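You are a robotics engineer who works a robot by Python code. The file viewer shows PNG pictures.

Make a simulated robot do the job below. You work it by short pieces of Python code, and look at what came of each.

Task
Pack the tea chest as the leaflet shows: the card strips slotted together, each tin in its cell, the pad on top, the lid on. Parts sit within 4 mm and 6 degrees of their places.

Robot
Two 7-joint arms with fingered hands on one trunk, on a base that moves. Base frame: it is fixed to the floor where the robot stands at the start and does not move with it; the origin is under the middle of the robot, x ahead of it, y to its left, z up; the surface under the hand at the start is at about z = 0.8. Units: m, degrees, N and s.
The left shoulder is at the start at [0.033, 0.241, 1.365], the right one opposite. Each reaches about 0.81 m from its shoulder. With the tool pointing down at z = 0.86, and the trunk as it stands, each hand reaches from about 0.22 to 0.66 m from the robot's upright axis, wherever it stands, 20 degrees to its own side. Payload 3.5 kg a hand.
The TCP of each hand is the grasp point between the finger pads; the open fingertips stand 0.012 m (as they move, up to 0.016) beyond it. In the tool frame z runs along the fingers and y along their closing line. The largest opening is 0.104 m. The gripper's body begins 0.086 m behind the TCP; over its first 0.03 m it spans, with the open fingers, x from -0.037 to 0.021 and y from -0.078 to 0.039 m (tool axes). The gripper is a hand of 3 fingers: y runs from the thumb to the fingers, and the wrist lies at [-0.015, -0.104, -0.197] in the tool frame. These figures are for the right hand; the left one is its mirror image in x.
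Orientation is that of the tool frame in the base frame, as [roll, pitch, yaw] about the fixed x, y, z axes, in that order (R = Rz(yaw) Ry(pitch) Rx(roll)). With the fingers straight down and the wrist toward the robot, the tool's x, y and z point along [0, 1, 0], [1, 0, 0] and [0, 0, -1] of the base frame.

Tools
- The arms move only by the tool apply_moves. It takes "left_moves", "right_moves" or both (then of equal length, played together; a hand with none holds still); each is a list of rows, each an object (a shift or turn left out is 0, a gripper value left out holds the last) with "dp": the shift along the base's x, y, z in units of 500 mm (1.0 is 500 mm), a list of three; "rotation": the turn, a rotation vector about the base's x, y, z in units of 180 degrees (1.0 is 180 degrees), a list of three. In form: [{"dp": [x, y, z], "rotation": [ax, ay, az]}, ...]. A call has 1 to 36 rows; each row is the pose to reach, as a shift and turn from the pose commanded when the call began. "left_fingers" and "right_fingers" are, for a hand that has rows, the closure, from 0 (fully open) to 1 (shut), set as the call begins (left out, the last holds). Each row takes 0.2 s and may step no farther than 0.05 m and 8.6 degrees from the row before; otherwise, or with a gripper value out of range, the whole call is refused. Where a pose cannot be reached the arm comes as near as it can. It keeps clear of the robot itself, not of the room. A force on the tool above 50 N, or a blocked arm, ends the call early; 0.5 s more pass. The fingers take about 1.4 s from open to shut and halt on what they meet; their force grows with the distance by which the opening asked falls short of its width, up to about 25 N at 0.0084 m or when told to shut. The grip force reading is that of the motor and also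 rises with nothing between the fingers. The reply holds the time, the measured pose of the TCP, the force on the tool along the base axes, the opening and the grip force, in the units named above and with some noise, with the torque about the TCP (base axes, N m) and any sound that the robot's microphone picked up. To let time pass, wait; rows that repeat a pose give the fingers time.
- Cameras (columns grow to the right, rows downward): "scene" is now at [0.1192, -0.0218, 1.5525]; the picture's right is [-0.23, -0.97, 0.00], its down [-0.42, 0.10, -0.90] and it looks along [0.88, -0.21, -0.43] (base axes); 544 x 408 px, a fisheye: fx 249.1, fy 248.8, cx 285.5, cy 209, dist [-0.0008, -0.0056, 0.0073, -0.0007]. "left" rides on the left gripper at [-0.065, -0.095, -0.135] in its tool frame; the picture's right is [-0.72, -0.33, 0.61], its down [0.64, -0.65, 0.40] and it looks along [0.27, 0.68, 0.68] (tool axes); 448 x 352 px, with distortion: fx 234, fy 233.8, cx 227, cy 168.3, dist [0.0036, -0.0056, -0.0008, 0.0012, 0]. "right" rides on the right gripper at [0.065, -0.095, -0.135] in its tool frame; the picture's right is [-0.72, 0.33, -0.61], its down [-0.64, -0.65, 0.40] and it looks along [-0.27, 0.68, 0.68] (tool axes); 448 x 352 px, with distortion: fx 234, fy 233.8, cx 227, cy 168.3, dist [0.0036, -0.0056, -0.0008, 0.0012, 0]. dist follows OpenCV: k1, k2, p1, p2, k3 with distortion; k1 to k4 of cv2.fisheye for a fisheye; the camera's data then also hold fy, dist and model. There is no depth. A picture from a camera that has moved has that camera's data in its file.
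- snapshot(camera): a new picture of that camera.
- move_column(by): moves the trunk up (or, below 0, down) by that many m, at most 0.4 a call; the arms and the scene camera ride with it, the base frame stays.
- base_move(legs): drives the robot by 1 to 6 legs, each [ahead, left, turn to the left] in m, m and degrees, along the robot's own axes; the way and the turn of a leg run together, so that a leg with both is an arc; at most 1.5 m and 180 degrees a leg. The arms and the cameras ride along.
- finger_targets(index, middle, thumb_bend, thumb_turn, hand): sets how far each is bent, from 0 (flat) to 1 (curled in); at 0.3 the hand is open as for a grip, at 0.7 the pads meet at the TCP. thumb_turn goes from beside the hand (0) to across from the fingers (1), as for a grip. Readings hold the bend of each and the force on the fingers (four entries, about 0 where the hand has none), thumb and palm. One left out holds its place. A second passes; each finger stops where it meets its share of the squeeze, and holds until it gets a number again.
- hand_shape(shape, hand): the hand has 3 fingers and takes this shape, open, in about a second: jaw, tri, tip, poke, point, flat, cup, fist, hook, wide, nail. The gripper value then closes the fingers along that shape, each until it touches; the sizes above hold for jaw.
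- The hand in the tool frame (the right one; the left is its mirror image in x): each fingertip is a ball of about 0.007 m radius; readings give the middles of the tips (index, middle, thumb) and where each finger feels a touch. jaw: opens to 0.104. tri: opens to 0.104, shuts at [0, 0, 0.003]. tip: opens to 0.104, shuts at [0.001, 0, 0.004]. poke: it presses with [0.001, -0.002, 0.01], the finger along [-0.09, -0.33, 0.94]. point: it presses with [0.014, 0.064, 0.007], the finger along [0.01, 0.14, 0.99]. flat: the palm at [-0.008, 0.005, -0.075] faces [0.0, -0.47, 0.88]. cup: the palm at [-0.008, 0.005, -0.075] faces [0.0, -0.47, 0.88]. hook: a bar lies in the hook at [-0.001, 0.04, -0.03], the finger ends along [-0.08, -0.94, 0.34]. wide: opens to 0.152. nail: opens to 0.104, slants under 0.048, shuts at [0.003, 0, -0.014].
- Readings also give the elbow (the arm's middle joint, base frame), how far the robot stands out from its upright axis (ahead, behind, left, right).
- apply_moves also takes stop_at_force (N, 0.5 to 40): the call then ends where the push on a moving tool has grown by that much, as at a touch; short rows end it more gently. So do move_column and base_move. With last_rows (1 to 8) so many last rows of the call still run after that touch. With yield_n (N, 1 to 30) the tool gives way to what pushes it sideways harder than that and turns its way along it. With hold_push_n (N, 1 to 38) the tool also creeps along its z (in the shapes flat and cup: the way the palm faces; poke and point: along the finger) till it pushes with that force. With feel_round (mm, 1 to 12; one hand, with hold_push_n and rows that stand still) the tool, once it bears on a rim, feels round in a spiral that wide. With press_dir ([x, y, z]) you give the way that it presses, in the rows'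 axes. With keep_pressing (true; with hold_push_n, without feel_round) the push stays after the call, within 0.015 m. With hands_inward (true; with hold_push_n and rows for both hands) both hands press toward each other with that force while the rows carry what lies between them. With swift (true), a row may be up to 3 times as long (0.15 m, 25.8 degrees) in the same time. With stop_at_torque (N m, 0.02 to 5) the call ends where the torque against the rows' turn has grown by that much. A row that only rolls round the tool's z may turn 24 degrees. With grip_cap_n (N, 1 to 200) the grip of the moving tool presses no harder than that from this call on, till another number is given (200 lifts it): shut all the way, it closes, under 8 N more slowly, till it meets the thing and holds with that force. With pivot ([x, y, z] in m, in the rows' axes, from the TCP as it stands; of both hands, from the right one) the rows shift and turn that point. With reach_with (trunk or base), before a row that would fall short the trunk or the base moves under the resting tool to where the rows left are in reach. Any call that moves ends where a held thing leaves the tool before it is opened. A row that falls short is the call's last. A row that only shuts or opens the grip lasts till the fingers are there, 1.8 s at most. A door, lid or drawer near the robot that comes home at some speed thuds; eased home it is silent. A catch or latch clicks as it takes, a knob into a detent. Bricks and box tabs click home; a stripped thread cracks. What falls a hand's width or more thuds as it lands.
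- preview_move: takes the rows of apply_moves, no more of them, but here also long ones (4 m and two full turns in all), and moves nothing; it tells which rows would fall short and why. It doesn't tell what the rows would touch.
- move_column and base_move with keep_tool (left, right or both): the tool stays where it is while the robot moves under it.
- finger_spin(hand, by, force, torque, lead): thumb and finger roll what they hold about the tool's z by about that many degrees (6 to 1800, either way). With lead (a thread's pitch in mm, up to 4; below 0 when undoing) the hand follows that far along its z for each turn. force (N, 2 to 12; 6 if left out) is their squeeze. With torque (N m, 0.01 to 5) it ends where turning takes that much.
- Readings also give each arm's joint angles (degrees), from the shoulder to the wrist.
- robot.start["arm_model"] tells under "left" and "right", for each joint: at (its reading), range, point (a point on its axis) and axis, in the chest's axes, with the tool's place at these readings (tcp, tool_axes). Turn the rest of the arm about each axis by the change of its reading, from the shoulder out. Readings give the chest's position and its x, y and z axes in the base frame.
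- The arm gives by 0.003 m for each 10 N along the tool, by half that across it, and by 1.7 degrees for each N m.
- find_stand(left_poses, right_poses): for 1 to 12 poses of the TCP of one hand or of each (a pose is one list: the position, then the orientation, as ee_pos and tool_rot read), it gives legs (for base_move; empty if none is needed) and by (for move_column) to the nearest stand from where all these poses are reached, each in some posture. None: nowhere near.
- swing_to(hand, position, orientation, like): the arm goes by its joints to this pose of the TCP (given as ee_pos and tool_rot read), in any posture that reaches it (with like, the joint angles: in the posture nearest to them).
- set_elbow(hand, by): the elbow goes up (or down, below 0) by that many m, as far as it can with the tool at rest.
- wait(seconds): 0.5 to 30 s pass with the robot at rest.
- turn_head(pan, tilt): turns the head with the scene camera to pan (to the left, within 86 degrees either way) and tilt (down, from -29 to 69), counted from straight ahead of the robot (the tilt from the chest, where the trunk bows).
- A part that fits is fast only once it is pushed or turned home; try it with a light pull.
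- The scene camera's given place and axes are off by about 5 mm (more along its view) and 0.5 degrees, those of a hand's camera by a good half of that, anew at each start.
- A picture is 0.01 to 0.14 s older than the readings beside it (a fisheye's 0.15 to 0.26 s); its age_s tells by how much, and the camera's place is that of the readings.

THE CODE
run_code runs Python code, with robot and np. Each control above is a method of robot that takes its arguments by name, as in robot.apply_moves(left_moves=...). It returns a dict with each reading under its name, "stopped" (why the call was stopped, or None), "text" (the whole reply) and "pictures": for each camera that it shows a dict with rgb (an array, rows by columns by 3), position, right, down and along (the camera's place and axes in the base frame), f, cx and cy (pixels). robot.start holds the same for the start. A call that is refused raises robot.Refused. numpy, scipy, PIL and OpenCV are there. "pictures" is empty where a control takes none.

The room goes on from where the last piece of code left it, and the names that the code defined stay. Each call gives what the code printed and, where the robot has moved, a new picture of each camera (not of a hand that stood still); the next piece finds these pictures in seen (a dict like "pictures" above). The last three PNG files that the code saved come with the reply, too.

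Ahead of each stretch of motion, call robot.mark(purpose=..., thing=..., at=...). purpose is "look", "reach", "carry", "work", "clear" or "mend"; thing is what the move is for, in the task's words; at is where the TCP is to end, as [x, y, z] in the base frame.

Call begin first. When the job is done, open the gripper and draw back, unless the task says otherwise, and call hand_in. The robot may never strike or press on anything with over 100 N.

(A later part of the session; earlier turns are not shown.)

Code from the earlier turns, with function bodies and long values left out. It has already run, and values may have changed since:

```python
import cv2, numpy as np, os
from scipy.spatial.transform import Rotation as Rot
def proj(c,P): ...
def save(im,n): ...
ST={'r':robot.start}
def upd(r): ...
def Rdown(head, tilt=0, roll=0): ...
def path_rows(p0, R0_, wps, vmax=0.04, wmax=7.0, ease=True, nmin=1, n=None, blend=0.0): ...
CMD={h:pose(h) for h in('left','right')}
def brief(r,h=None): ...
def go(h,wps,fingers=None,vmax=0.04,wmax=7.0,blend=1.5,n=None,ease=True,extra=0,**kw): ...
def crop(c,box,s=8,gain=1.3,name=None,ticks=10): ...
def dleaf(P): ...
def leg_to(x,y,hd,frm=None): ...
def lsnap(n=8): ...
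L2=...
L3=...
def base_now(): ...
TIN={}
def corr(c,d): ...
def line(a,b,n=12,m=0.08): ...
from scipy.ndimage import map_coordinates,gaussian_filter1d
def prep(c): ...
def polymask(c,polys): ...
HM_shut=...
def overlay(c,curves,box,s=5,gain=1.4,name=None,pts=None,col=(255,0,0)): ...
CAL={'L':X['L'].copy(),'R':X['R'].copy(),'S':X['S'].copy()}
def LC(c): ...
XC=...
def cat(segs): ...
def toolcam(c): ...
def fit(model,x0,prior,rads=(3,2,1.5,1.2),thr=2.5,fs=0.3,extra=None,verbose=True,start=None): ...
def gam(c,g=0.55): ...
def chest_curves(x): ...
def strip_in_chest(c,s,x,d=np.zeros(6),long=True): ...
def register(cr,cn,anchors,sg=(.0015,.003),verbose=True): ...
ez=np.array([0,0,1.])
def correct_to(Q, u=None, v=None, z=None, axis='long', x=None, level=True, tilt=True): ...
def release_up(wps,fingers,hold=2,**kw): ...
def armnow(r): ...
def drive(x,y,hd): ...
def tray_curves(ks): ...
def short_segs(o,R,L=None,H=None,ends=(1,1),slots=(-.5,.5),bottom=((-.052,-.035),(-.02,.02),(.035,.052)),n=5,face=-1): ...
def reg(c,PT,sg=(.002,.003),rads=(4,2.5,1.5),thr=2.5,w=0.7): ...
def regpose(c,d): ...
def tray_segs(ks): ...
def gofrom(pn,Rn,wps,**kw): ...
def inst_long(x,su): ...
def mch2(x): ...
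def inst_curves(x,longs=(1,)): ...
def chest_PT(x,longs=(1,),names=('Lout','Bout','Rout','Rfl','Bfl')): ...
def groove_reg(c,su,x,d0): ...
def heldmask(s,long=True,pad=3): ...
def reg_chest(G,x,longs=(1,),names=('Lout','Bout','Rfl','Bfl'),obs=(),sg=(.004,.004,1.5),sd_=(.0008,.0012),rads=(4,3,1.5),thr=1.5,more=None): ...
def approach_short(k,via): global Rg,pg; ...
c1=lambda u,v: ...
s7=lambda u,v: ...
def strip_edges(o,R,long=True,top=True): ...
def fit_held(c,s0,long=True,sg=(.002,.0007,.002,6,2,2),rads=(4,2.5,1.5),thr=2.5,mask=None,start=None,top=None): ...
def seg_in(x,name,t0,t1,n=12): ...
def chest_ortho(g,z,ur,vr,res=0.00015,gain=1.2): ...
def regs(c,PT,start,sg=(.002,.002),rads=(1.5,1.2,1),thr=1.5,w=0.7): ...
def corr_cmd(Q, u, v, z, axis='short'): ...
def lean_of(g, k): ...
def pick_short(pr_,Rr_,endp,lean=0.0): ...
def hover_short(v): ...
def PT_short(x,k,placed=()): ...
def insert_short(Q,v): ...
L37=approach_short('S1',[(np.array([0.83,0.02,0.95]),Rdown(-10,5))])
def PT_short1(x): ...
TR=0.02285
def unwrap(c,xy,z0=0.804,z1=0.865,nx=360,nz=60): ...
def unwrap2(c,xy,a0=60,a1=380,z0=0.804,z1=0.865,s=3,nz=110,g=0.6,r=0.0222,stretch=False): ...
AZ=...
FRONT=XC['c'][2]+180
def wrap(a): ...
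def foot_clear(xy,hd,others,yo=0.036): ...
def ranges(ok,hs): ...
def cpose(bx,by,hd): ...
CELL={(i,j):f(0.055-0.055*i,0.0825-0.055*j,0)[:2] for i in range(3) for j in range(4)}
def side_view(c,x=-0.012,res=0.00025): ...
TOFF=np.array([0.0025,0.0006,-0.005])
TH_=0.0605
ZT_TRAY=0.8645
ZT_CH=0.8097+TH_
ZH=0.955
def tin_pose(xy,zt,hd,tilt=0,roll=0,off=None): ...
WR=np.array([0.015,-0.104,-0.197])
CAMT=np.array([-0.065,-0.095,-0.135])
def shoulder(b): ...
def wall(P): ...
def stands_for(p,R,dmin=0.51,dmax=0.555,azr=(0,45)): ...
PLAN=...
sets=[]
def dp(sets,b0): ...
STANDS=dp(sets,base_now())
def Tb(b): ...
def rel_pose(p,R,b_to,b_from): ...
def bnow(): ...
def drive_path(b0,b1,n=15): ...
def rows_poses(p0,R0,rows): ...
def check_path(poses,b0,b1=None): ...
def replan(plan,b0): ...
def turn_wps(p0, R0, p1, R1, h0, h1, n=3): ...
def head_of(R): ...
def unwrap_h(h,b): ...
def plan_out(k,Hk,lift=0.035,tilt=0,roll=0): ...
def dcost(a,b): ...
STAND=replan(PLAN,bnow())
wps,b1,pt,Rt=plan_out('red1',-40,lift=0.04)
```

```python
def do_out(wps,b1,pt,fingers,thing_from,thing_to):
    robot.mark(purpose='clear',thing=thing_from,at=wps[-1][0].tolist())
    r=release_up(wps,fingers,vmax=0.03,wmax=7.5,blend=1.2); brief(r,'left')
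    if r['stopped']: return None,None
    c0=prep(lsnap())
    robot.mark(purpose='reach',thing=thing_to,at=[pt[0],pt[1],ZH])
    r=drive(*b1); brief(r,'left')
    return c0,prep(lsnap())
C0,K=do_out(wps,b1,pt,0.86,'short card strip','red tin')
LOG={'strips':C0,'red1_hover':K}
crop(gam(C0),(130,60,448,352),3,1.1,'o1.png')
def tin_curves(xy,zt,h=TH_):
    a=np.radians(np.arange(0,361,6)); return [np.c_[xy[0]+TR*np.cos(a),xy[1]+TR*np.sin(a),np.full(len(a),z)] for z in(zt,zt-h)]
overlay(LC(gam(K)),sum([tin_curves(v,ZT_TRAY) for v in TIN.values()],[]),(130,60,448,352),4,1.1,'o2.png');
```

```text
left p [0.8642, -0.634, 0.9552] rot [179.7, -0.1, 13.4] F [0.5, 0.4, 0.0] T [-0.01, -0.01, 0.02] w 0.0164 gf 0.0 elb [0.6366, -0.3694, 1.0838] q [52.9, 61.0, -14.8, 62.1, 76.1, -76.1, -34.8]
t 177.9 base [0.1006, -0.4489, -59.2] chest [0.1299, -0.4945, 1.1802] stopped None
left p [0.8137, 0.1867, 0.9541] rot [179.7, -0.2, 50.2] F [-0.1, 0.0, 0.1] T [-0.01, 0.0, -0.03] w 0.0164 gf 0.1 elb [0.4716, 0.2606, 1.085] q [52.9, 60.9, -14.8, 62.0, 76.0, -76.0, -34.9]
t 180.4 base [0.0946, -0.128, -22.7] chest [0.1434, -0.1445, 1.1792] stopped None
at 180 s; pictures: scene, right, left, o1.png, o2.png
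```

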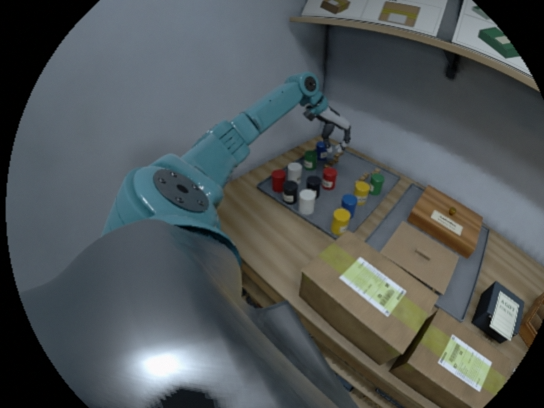

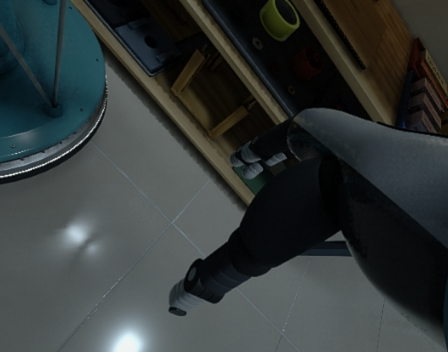

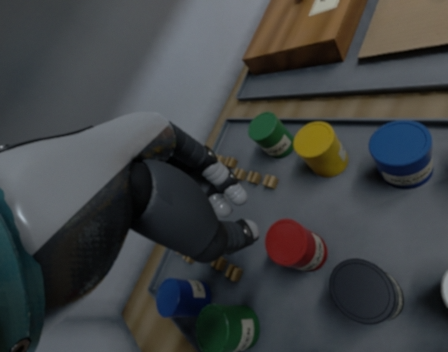

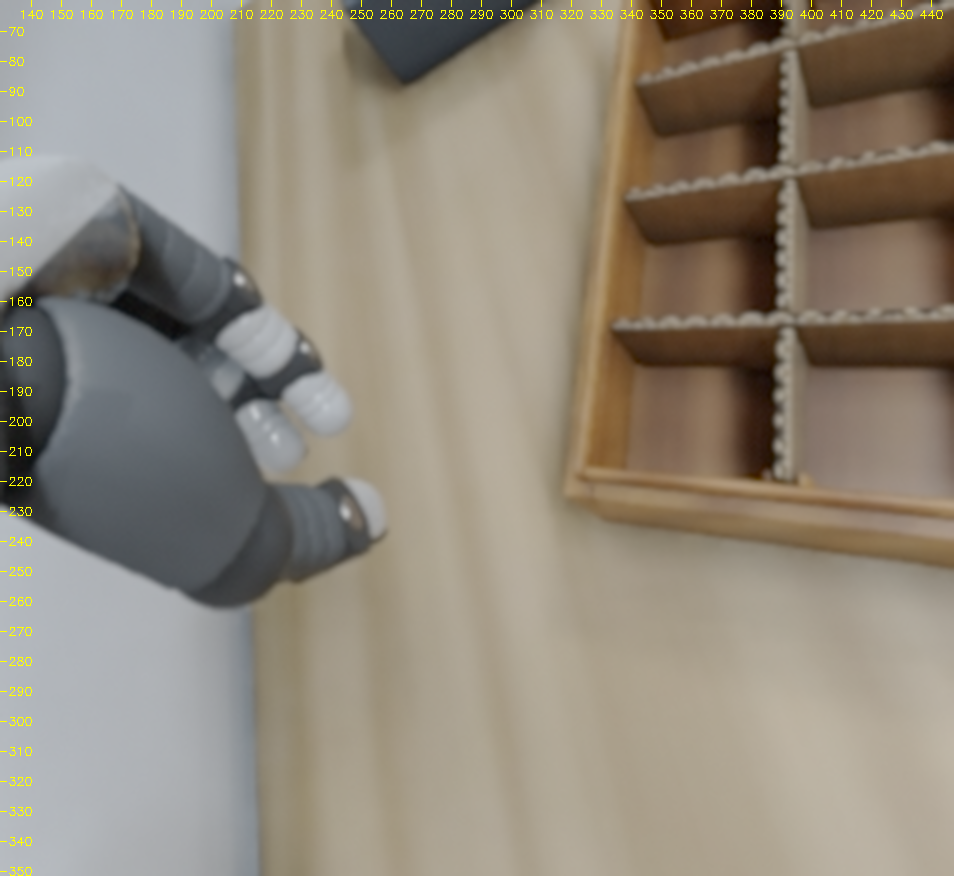

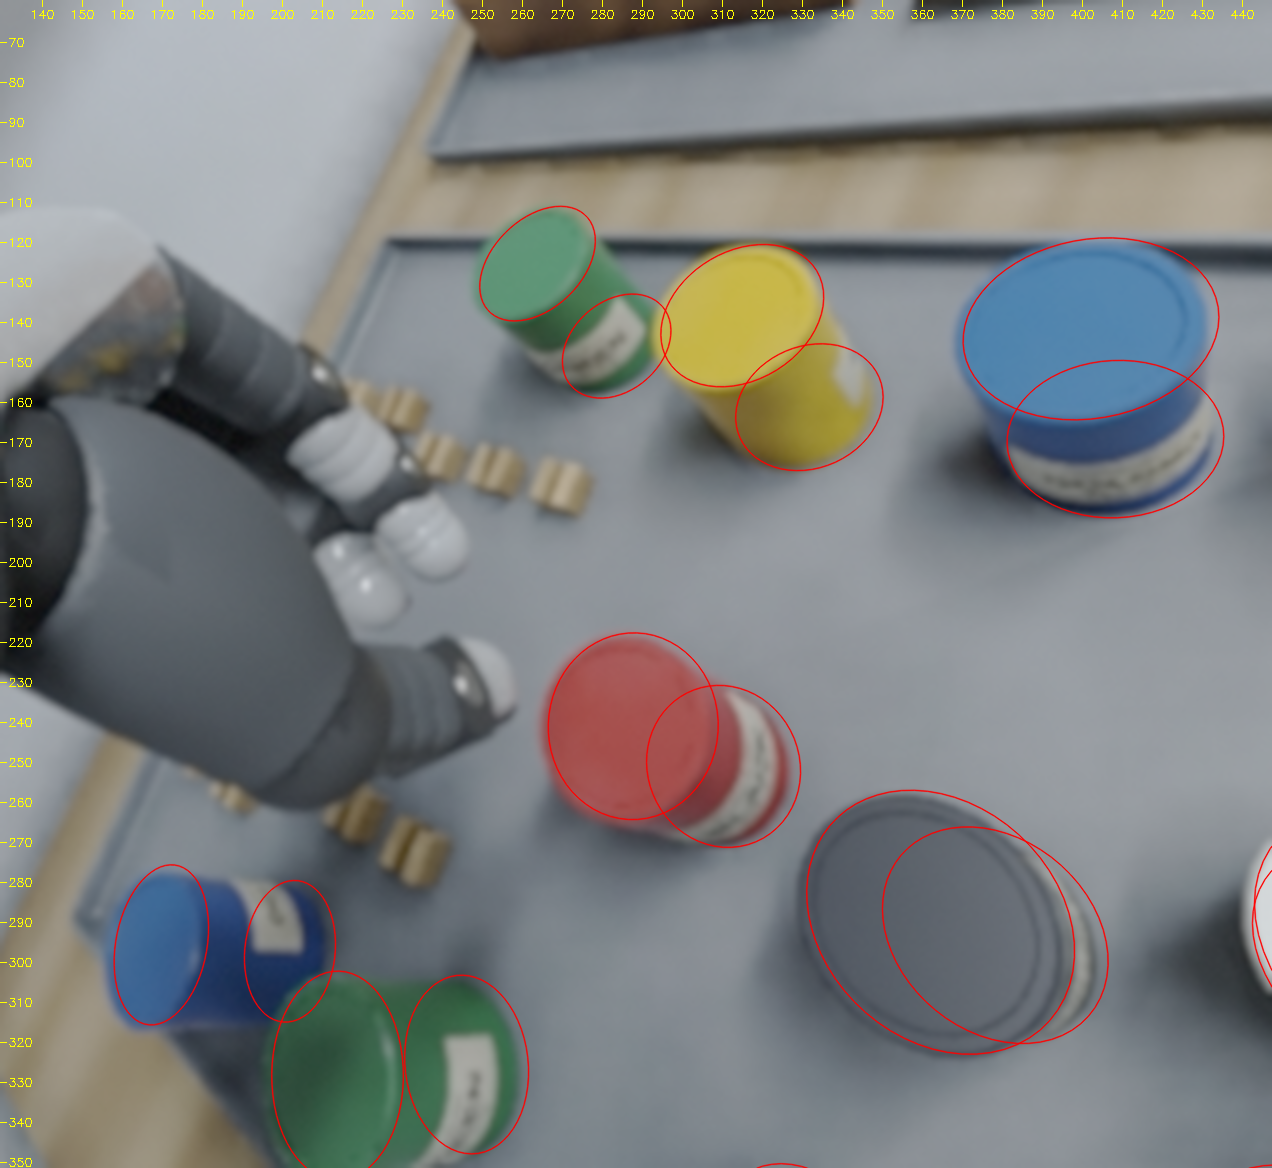

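```python
SHP=dict(rt=0.0226,rb=0.0222,h=0.0595,zb=0.0015)
def tin_PT(c,top,ax,shp,parts='tsb',n=14,span=75):
    top=np.array(top,float); ax=np.array(ax,float); ax=ax/np.linalg.norm(ax)   # ax points up
    v=c['position']-top; e1=v-ax*(v@ax); D=np.linalg.norm(e1); e1/=D; e2=np.cross(ax,e1); segs=[]
    def arc(r,dz,a):
        a=np.radians(a); return top-ax*dz+r*(np.outer(np.cos(a),e1)+np.outer(np.sin(a),e2)),-np.outer(np.sin(a),e1)+np.outer(np.cos(a),e2)
    if 't' in parts: segs.append(arc(shp['rt'],0,np.linspace(85,275,2*n)))
    if 'b' in parts: segs.append(arc(shp['rb'],shp['h']-shp['zb'],np.linspace(-55,55,n)))
    if 's' in parts:
        t=np.arccos(min(0.99,shp['rb']/D))
        for s in(-1,1):
            q=top+shp['rb']*(np.cos(t)*e1+s*np.sin(t)*e2); segs.append(line(q-ax*0.022,q-ax*0.053,n//2,0))
    return cat(segs)
def hide(c,P,k,tins,zt=ZT_TRAY):
    ok=np.ones(len(P),bool)
    for j,xy in tins.items():
        if j==k: continue
        cur=np.vstack(tin_curves(xy,zt)); q=proj(c,cur)
        if not np.isfinite(q).all() or np.abs(q).max()>900: continue
        H=cv2.convexHull(q.astype(np.float32)); uv=np.nan_to_num(proj(c,P))
        ok&=np.array([cv2.pointPolygonTest(H,(float(a),float(b)),True)<-2.5 for a,b in uv])
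    return ok
HMk=HM_shut
views={'K':(polymask(gam(K,0.7),HMk),['red1','green1','yellow1','blue1','black1','green2','blue2']),'L2':(polymask(gam(L2,0.7),HMk),['red1','green1','yellow1','blue1','black1','white1','white2','red2','black2','yellow2']),'L37':(polymask(gam(L37,0.7),HMk),['green1','red1','green2','blue2']),'L3':(polymask(gam(L3,0.7),HMk),['green1','red1','green2'])}
OK={(v,k):hide(LC(c),tin_PT(LC(c),np.r_[TIN[k],ZT_TRAY],ez,SHP)[0],k,TIN) for v,(c,ks) in views.items() for k in ks}
def m(x):
    out=[]
    for v,(c,ks) in views.items():
        cc=corr(c,CAL['L']+x['d'+v]); PT=[]
        for k in ks:
            P,T=tin_PT(cc,np.r_[x[k],x['zt']],ez,x); PT.append((P[OK[v,k]],T[OK[v,k]]))
        out.append((cc,*cat(PT),0.5))
    return out
x0=dict(SHP,zt=ZT_TRAY,**{k:v.copy() for k,v in TIN.items()},**{'d'+v:np.zeros(6) for v in views})
pr=dict(rt=.001,rb=.001,h=.003,zt=.003,**{k:.003 for k in TIN},**{'d'+v:[.0012]*3+[.003]*3 for v in views})
X,sd,E,rr=fit(m,x0,pr,rads=(3.5,2,1.3),thr=2)
print({k:(np.round(X[k],4),np.round(sd[k],4)) for k in('rt','rb','h','zt')}); print({k:((X[k]-TIN[k])*1e3).round(1) for k in TIN}); print({v:X['d'+v] for v in views})
cc=corr(views['K'][0],CAL['L']+X['dK'])
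overlay(cc,[tin_PT(cc,np.r_[X[k],X['zt']],ez,X,p)[0] for k in views['K'][1] for p in 'tb'],(230,90,448,352),5,1.1,'o1.png',pts=E[0][0][E[0][2]]);
```

```text
n 1050 med|r| 0.247 cost 154.1
{'rt': (np.float64(0.0226), np.float64(0.0001)), 'rb': (np.float64(0.0222), np.float64(0.0001)), 'h': (np.float64(0.0614), np.float64(0.0003)), 'zt': (np.float64(0.8654), np.float64(0.0011))}
{'red1': array([0.7, 0.7]), 'red2': array([0.7, 0.2]), 'green1': array([1. , 0.8]), 'green2': array([-0.2,  1. ]), 'white1': array([0. , 0.3]), 'white2': array([0.5, 0.7]), 'blue1': array([0.7, 0.4]), 'blue2': array([0.1, 1.3]), 'yellow1': array([0.7, 0.3]), 'yellow2': array([0.2, 0.6]), 'black1': array([0.9, 0.7]), 'black2': array([1.2, 1.3])}
{'K': array([ 0.0004, -0.001 ,  0.0003, -0.0014,  0.0029,  0.0007]), 'L2': array([ 0.0004, -0.0002, -0.0001, -0.0004, -0.0004,  0.0003]), 'L37': array([ 0.0001,  0.0008, -0.0006, -0.0004,  0.0011, -0.0011]), 'L3': array([-0.    , -0.0001, -0.0001, -0.0008,  0.0017,  0.0005])}
at 180 s; pictures: o1.png
```

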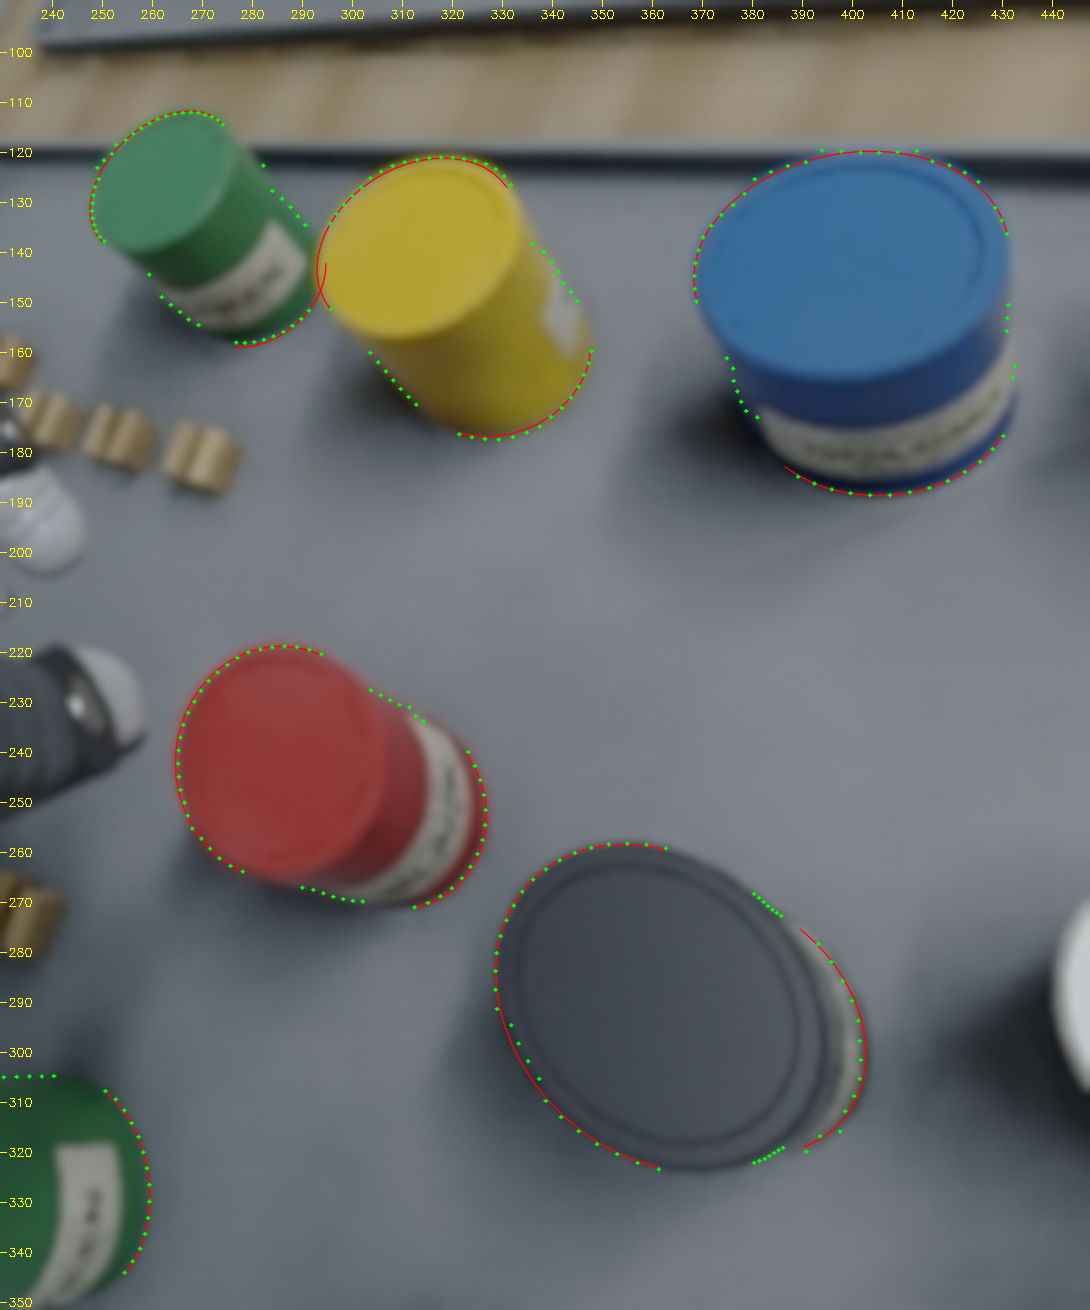

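```python
for k in TIN: TIN[k]=X[k].copy()
SHP.update(rt=0.0226,rb=0.0222,h=0.0614); ZT_TRAY=0.8654; TH_=0.0614; ZT_CH=0.8097+TH_; TR=0.0226
rows=[]
cK=corr(K,CAL['L']+X['dK'])
for k in ['red1','blue1','green1','green2','yellow1','blue2','black1']:
    im=unwrap2(cK,TIN[k],a0=20,a1=320,s=4,nz=150,stretch=True,r=0.0223,z1=ZT_TRAY); cv2.putText(im,k,(4,14),0,0.5,(255,255,0),1); rows.append(im)
save(np.vstack(rows),'o1.png')
```

```text
at 180 s; pictures: o1.png
```

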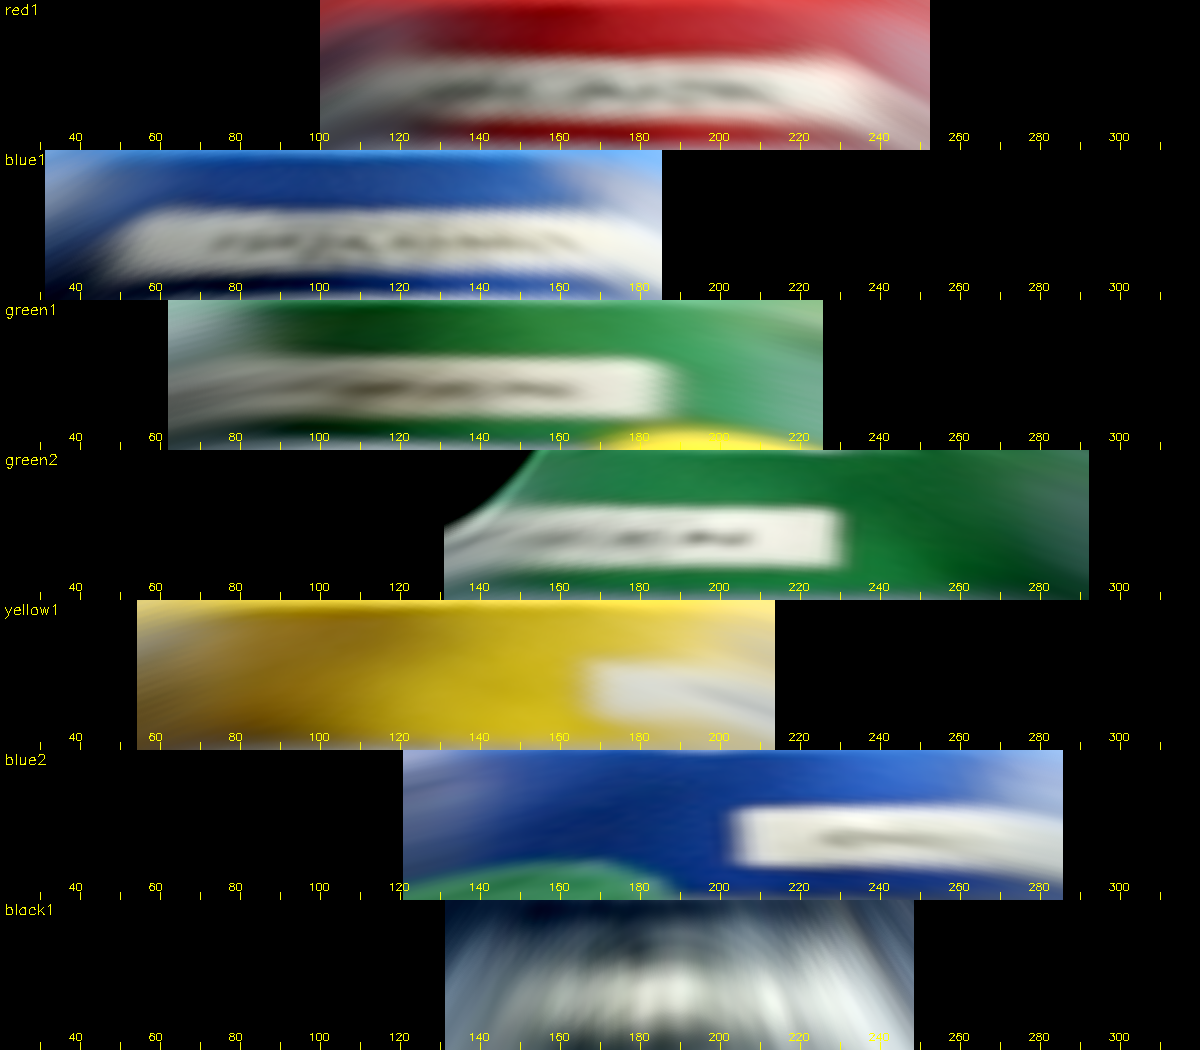

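```python
CV={'K':cK,'L2':corr(L2,CAL['L']+X['dL2']),'L37':corr(L37,CAL['L']+X['dL37']),'L3':corr(L3,CAL['L']+X['dL3'])}
def label_edge(c,top,a_guess,side,R=None,rad=14,zs=(0.026,0.029,0.043,0.046),r=0.0223):
    # side=+1: right edge (larger azimuth).  top: centre of the tin's top
    R=R or Rot.identity(); a=np.arange(a_guess-rad-8,a_guess+rad+8,0.5); ar=np.radians(a); prof=0
    for dz in zs:
        q=proj(c,top+R.apply(np.c_[r*np.cos(ar),r*np.sin(ar),np.full(len(a),-dz)]))
        prof=prof+np.stack([map_coordinates(c['flt'][:,:,k].astype(float),[q[:,1],q[:,0]],order=3,mode='nearest') for k in range(3)],1)
    gpr=np.linalg.norm(gaussian_filter1d(prof,2,axis=0,order=1),axis=1); gpr[np.abs(a-a_guess)>rad]=0; i=gpr.argmax()
    w=np.clip(gpr-0.5*gpr[i],0,None)*(np.abs(a-a[i])<7); v=R.inv().apply(c['position']-top)
    return (a*w).sum()/w.sum(),wrap(a[i]-np.degrees(np.arctan2(v[1],v[0]))),gpr[i]/len(zs)
for k,v,a,s in [('red1','L2',240,1),('red1','L3',238,1),('red2','L2',283,-1),('green1','L37',178,1),('green1','K',186,1),('green1','L2',180,1),('green2','K',229,1),('green2','L3',228,1),('white2','L2',214,-1),('blue1','L2',182,1),('blue1','K',53,-1),('blue2','K',204,-1),('blue2','L37',204,-1),('blue2','L3',204,-1),('yellow1','K',167,-1),('yellow1','L2',165,-1),('black1','L2',244,1),('black2','L2',244,1)]:
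    print(k,v,s,np.round(label_edge(CV[v],np.r_[TIN[k],ZT_TRAY],a,s,zs=(0.029,0.032,0.04,0.043)),1))
```

```text
red1 L2 1 [238.7  33.8   4.8]
red1 L3 1 [233.8 -17.7  10.2]
red2 L2 -1 [282.2  30.    3.4]
green1 L37 1 [183.4  36.4  11.5]
green1 K 1 [185.5  41.7   4.4]
green1 L2 1 [184.9  16.7   5.9]
green2 K 1 [229.   17.6   8.1]
green2 L3 1 [227.6 -19.6  11.2]
white2 L2 -1 [202.9 -32.5   0.4]
blue1 L2 1 [184.1  20.6   6.6]
blue1 K -1 [ 52.7 -55.3   2.8]
blue2 K -1 [205.3   1.8   5.9]
blue2 L37 -1 [204.3 -24.3   7.1]
blue2 L3 -1 [203.6 -23.6   6.5]
yellow1 K -1 [167.8  34.2   3.5]
yellow1 L2 -1 [166.8  -2.4   3.4]
black1 L2 1 [241.3  19.4   7.5]
black2 L2 1 [239.7 -12.1   9.6]
at 180 s; pictures: none, as the robot has not moved
```

```python
AZ.update(red1=171.5,green1=119.5,green2=164,blue1=118.5,blue2=268.5,yellow1=231,black1=176,black2=176.5,red2=345.5,white2=280)
def grab(k,K,d,Hk,thing,tilt=0,roll=0,fingers=0.42,xy=None,dz=0.0):
    global GR
    pr_,Rr_=regpose(K,d); pt,Rt=tin_pose(TIN[k] if xy is None else xy,ZT_TRAY+dz,Hk,tilt,roll)
    print('cmd-true',(CMD['left'][0]-pr_).round(4),np.degrees((CMD['left'][1]*Rr_.inv()).as_rotvec()).round(2))
    robot.mark(purpose='reach',thing=thing,at=pt.tolist())
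    r=gofrom(pr_,Rr_,[(pt+ez*0.045,Rt),(pt,Rt)],fingers=fingers,vmax=0.02,blend=0.8); brief(r,'left')
    if r['stopped'] or np.linalg.norm(r['left_ft_force'])>3: return False
    r=upd(robot.apply_moves(left_moves=[{}],left_fingers=1.0,grip_cap_n=10)); print(r['left_grip_width'],r['left_fingertips'],r['left_finger forces'],r['left_ft_force'])
    GR=dict(k=k,Hk=Hk,p=pt,R=Rt,top=Rt.inv().apply(np.r_[TIN[k],ZT_TRAY]-pt),ax=Rt.inv().apply(ez),lab=Rt.inv().apply([np.cos(np.radians(AZ[k])),np.sin(np.radians(AZ[k])),0]))
    return r['left_finger forces'][4]>4
ok=grab('red1',K,X['dK'],-40,'red tin'); print(ok)
G1=prep(lsnap()); tc=toolcam(gam(G1))
overlay(tc,[tin_PT(tc,GR['top'],GR['ax'],SHP,p)[0] for p in 'tb'],(160,130,380,330),6,1.1,'o1.png');
```

```text
cmd-true [-0.0005  0.0019  0.0001] [ 0.04 -0.08  0.03]
left p [0.8149, 0.1892, 0.8609] rot [179.7, -0.1, 50.2] F [-0.4, -0.2, 0.3] T [0.01, 0.01, 0.03] w 0.0586 gf 0.1 elb [0.4625, 0.2512, 1.0535] q [45.0, 55.9, -13.6, 54.9, 76.7, -66.1, -43.1]
t 182.0 base [0.0941, -0.1232, -22.6] chest [0.1435, -0.1444, 1.1792] stopped None
0.0421 [[-0.0064, 0.0261, 0.0038], [0.0108, 0.0265, 0.0037], [-0.0005, -0.0293, 0.0034]] [3.1, 1.0, 0.0, 0.0, 4.0, 0.0] [-0.6, -0.2, -0.6]
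False
at 183 s; pictures: scene, left, o1.png
```

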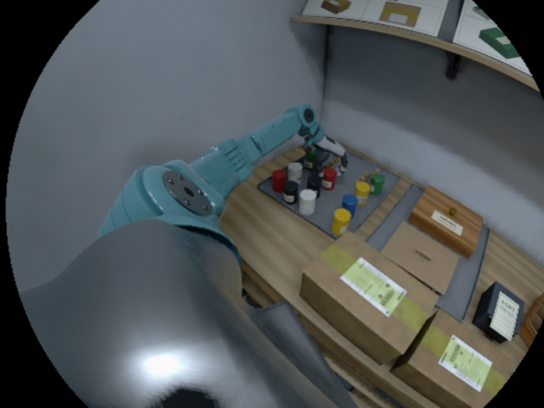

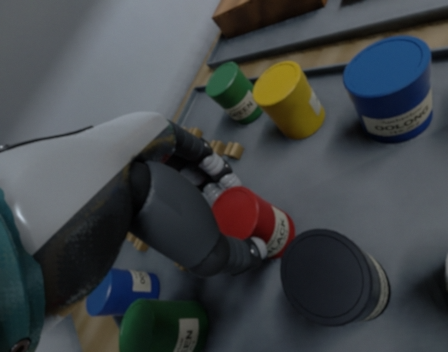

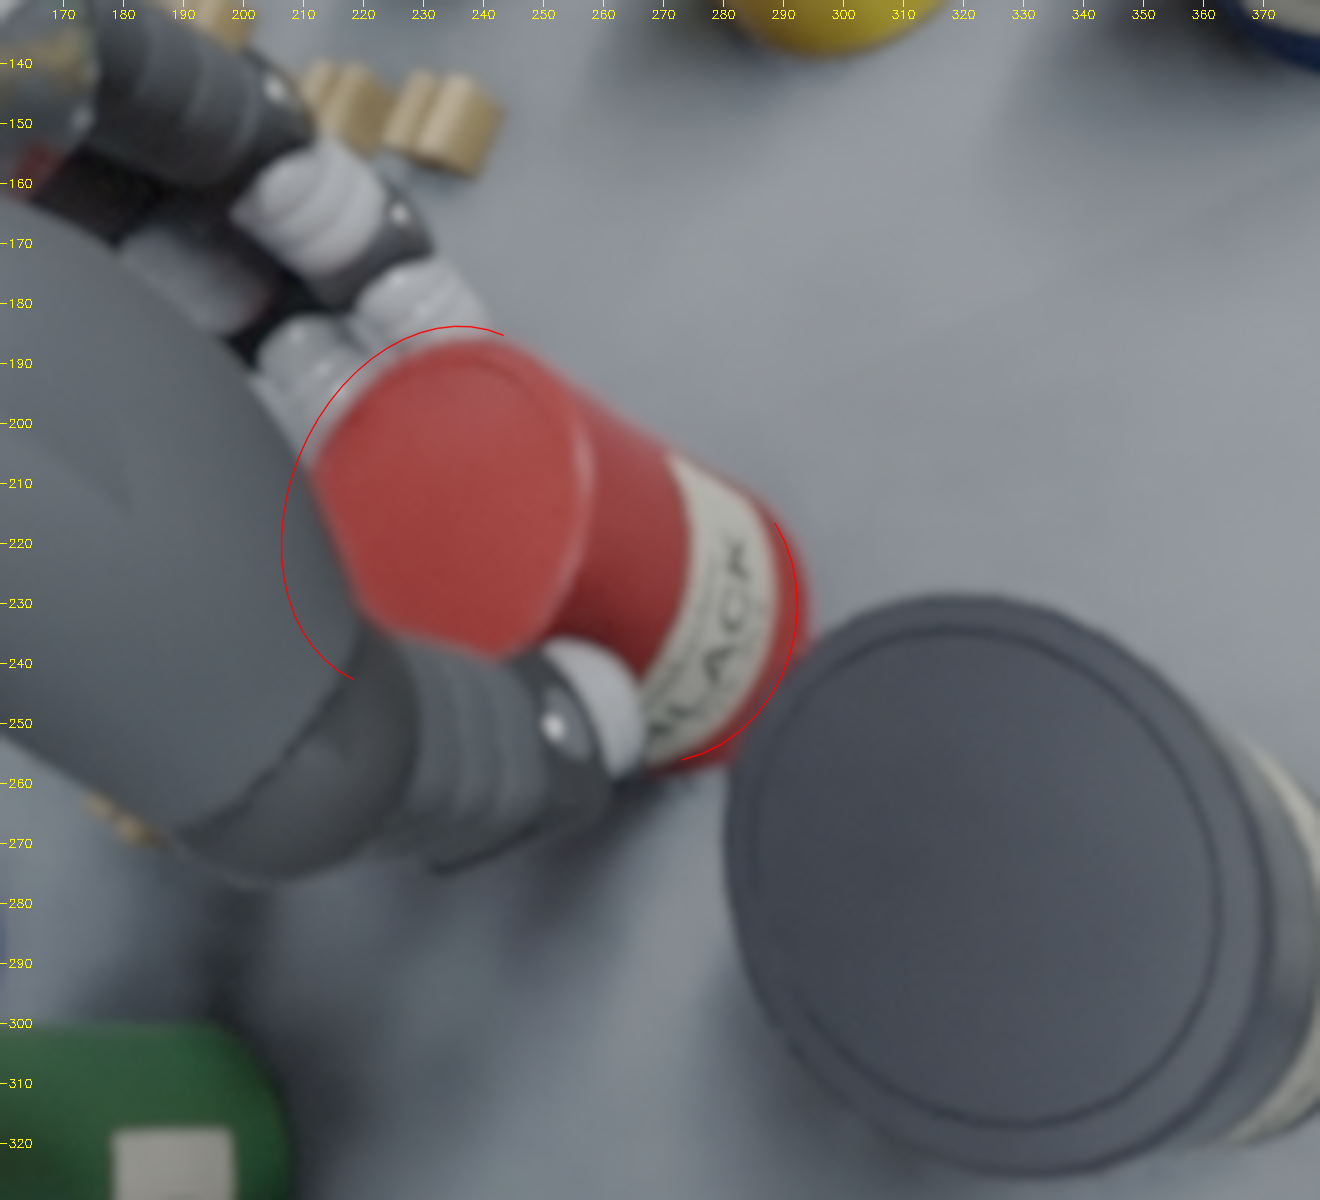

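```python
rs=robot.snapshot(camera='left'); print({k:rs.get(k) for k in('left_finger forces','left_finger_force','left_grip_width','left_fingertips','left_touch')}); print(ST['r']['left_finger_force'],ST['r']['left_touch'])
HM_tin=[[(0,100),(175,105),(215,140),(205,178),(207,204),(222,232),(247,237),(258,233),(270,246),(267,262),(235,278),(200,282),(0,352)]]
def fit_tin(c,top0,ax0,sg=(.002,.002,.0015),sa=0.04,rads=(4,2.5,1.5),parts='tsb',thr=2.0):
    tc=toolcam(polymask(gam(c,0.7),HM_tin))
    def m(x):
        ax=np.array(ax0)+np.r_[x['a'],0]; P,T=tin_PT(tc,x['top'],ax,SHP,parts)
        # near rim of the lid
        return [(tc,P,T,0.6)]
    st,sd,E,rr=fit(m,dict(top=np.array(top0,float),a=np.zeros(2)),dict(top=np.array(sg),a=sa),rads=rads,thr=thr,verbose=False,fs=0.4)
    ax=np.array(ax0)+np.r_[st['a'],0]; ax/=np.linalg.norm(ax)
    print('tin top',st['top'].round(4),'sd',sd['top'].round(4),'tilt',np.degrees(st['a']).round(1),'sd',np.degrees(sd['a']).round(1),'bottom',(st['top']-ax*TH_).round(4),'n',len(rr[0]),'rms',np.std(rr[0]).round(2))
    fit_tin.E=E[0][0][E[0][2]]; fit_tin.tc=tc
    return st['top'],ax
def show_tin(top,ax,name=None,s=6,box=(190,165,320,285)):
    tc=fit_tin.tc; return overlay(tc,[tin_PT(tc,top,ax,SHP,p)[0] for p in 'tb'],box,s,1.2,name,pts=fit_tin.E)
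top,ax=fit_tin(G1,[0.0025,-0.001,-0.005],[0,0,-1.]); show_tin(top,ax,'o1.png',8);
```

```text
{'left_finger forces': None, 'left_finger_force': None, 'left_grip_width': None, 'left_fingertips': None, 'left_touch': None}
9.9 [[-0.0049, 0.0207, 0.005], [0.0093, 0.0219, 0.0046], [0.0, -0.0231, 0.0023]]
tin top [ 0.0023 -0.0013 -0.0033] sd [0.0006 0.001  0.0009] tilt [-0.5 -0. ] sd [0.5 0.8] bottom [ 0.0028 -0.0012  0.0581] n 33 rms 0.49
at 183 s; pictures: o1.png
```

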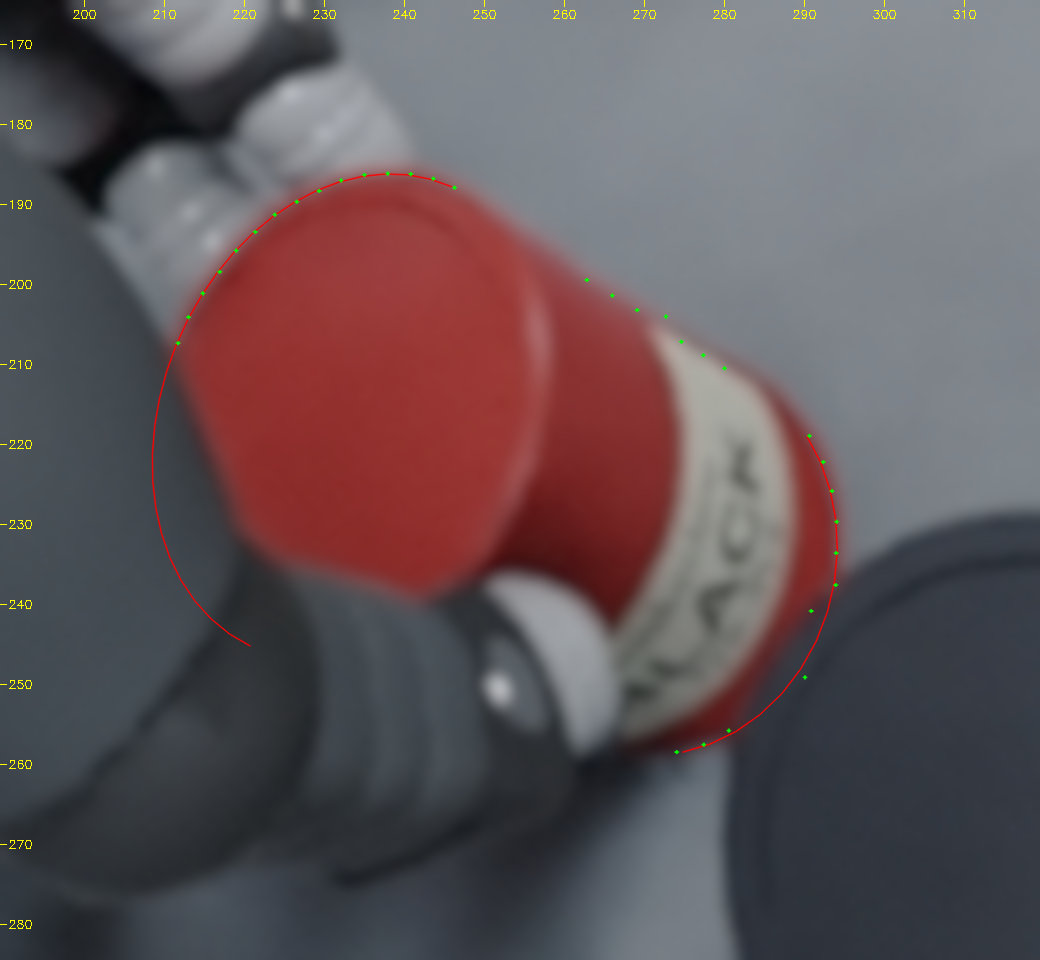

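```python
TOFF=np.array([0.0024,-0.0008,-0.0055])
def cell_pose(cell,top,ax,lab,zt=None,labaz=None):
    # tool pose that stands the held tin upright in the cell with its label to the front
    la=np.radians(FRONT if labaz is None else labaz); R,_=Rot.align_vectors([ez,[np.cos(la),np.sin(la),0]],[ax,lab-ax*(lab@ax)],weights=[100,1])
    return np.r_[CELL[cell],ZT_CH if zt is None else zt]-R.apply(top),R
def plan_in(cell,pc,Rc_,lift=0.06):
    b0=bnow(); b1=STAND[cell]; p,R=CMD['left']; ph=pc.copy(); ph[2]=ZH
    pr,Rr=rel_pose(ph,Rc_,b1,b0); p1=p+ez*(lift-0.02); p2=p+ez*(lift+0.012)
    wps=[(p1,R),(p2,R)]+turn_wps(p2,R,pr,Rr,unwrap_h(head_of(R),b0),unwrap_h(head_of(Rr),b0))
    rows=path_rows(p,R,wps,vmax=0.025,wmax=7.5,blend=1.0); P=rows_poses(p,R,rows)
    o=check_path(P,b0,b1)
    tr=np.array([q[0] for q in P]+[rel_pose(*P[-1],b0,b)[0] for b in drive_path(b0,b1,30)]); k=(tr[:,1]>-0.56)&(tr[:,1]<0.07)
    t=robot.preview_move(left_moves=path_rows(p,R,wps+[rel_pose(pc,Rc_,b1,b0)],vmax=0.045,wmax=8.3,ease=False))['text']
    print(len(rows),'rows; to',pr.round(3),round(head_of(Rr)),'min x by the cartons',tr[k,0].min().round(3),t[:250].split('\n')[0])
    good=t.startswith('every') and tr[k,0].min()>0.655 and o['cam']>0.05 and o['wrist']>0.07 and o['wall']>0.08
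    return wps,b1,good
def do_in(wps,b1,pc,thing):
    robot.mark(purpose='carry',thing=thing,at=pc.tolist())
    r=go('left',wps,vmax=0.025,wmax=7.5,blend=1.0,grip_cap_n=14); brief(r,'left'); print(r['left_finger forces'],r['left_grip_width'])
    if r['stopped'] or r['left_finger forces'][4]<2.5: return None
    r=drive(*b1); brief(r,'left')
    return prep(lsnap())
GR.update(top=top,ax=ax)
pc,Rc_=cell_pose((0,0),GR['top'],GR['ax'],GR['lab']); print(pc,head_of(Rc_))
wps,b1,good=plan_in((0,0),pc,Rc_)
if good:
    Cp=do_in(wps,b1,pc,'red tin'); LOG['red1_cell']=Cp
    top,ax=fit_tin(Cp,GR['top'],GR['ax']); show_tin(top,ax,'o1.png',6)
    overlay(LC(gam(Cp)),chest_curves(XC)[:2]+inst_curves(XC,(1,-1)),(130,60,448,352),4,1.1,'o2.png');
```

```text
[ 0.7891 -0.6604  0.8678] -60.39922749278126
base margin to bench 0.029  {'cam': 0.164, 'wrist': 0.242, 'arm': 0.185, 'tcp': 0.292, 'wall': 0.189, 'reach': 0.043}
13 rows; to [0.866 0.    0.955] -20 min x by the cartons 0.835 every row is in reach
left p [0.8666, 0.0003, 0.9566] rot [-179.9, 0.5, 69.4] F [0.1, 0.5, -1.0] T [0.0, 0.03, -0.02] w 0.0396 gf 13.7 elb [0.5266, 0.1525, 1.0705] q [67.5, 38.7, -28.3, 63.7, 44.8, -74.4, 5.3]
t 186.4 base [0.0941, -0.1232, -22.6] chest [0.1434, -0.1443, 1.1792] stopped None
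[8.9, 4.2, 0.1, 0.0, 13.0, 0.0] 0.0396
left p [0.7888, -0.6612, 0.9553] rot [-179.8, 0.5, 29.9] F [1.0, 0.3, -0.6] T [-0.03, 0.02, 0.02] w 0.0391 gf 14.4 elb [0.6233, -0.327, 1.0704] q [67.3, 38.8, -28.3, 64.1, 44.5, -74.4, 6.0]
t 188.8 base [0.1184, -0.2594, -62.6] chest [0.1423, -0.3077, 1.1793] stopped None
tin top [ 0.0029 -0.0005 -0.0032] sd [0.0006 0.001  0.0009] tilt [0.5 1.4] sd [0.6 0.8] bottom [ 0.0028 -0.002   0.0582] n 35 rms 0.33
at 189 s; pictures: scene, right, left, o1.png, o2.png
```

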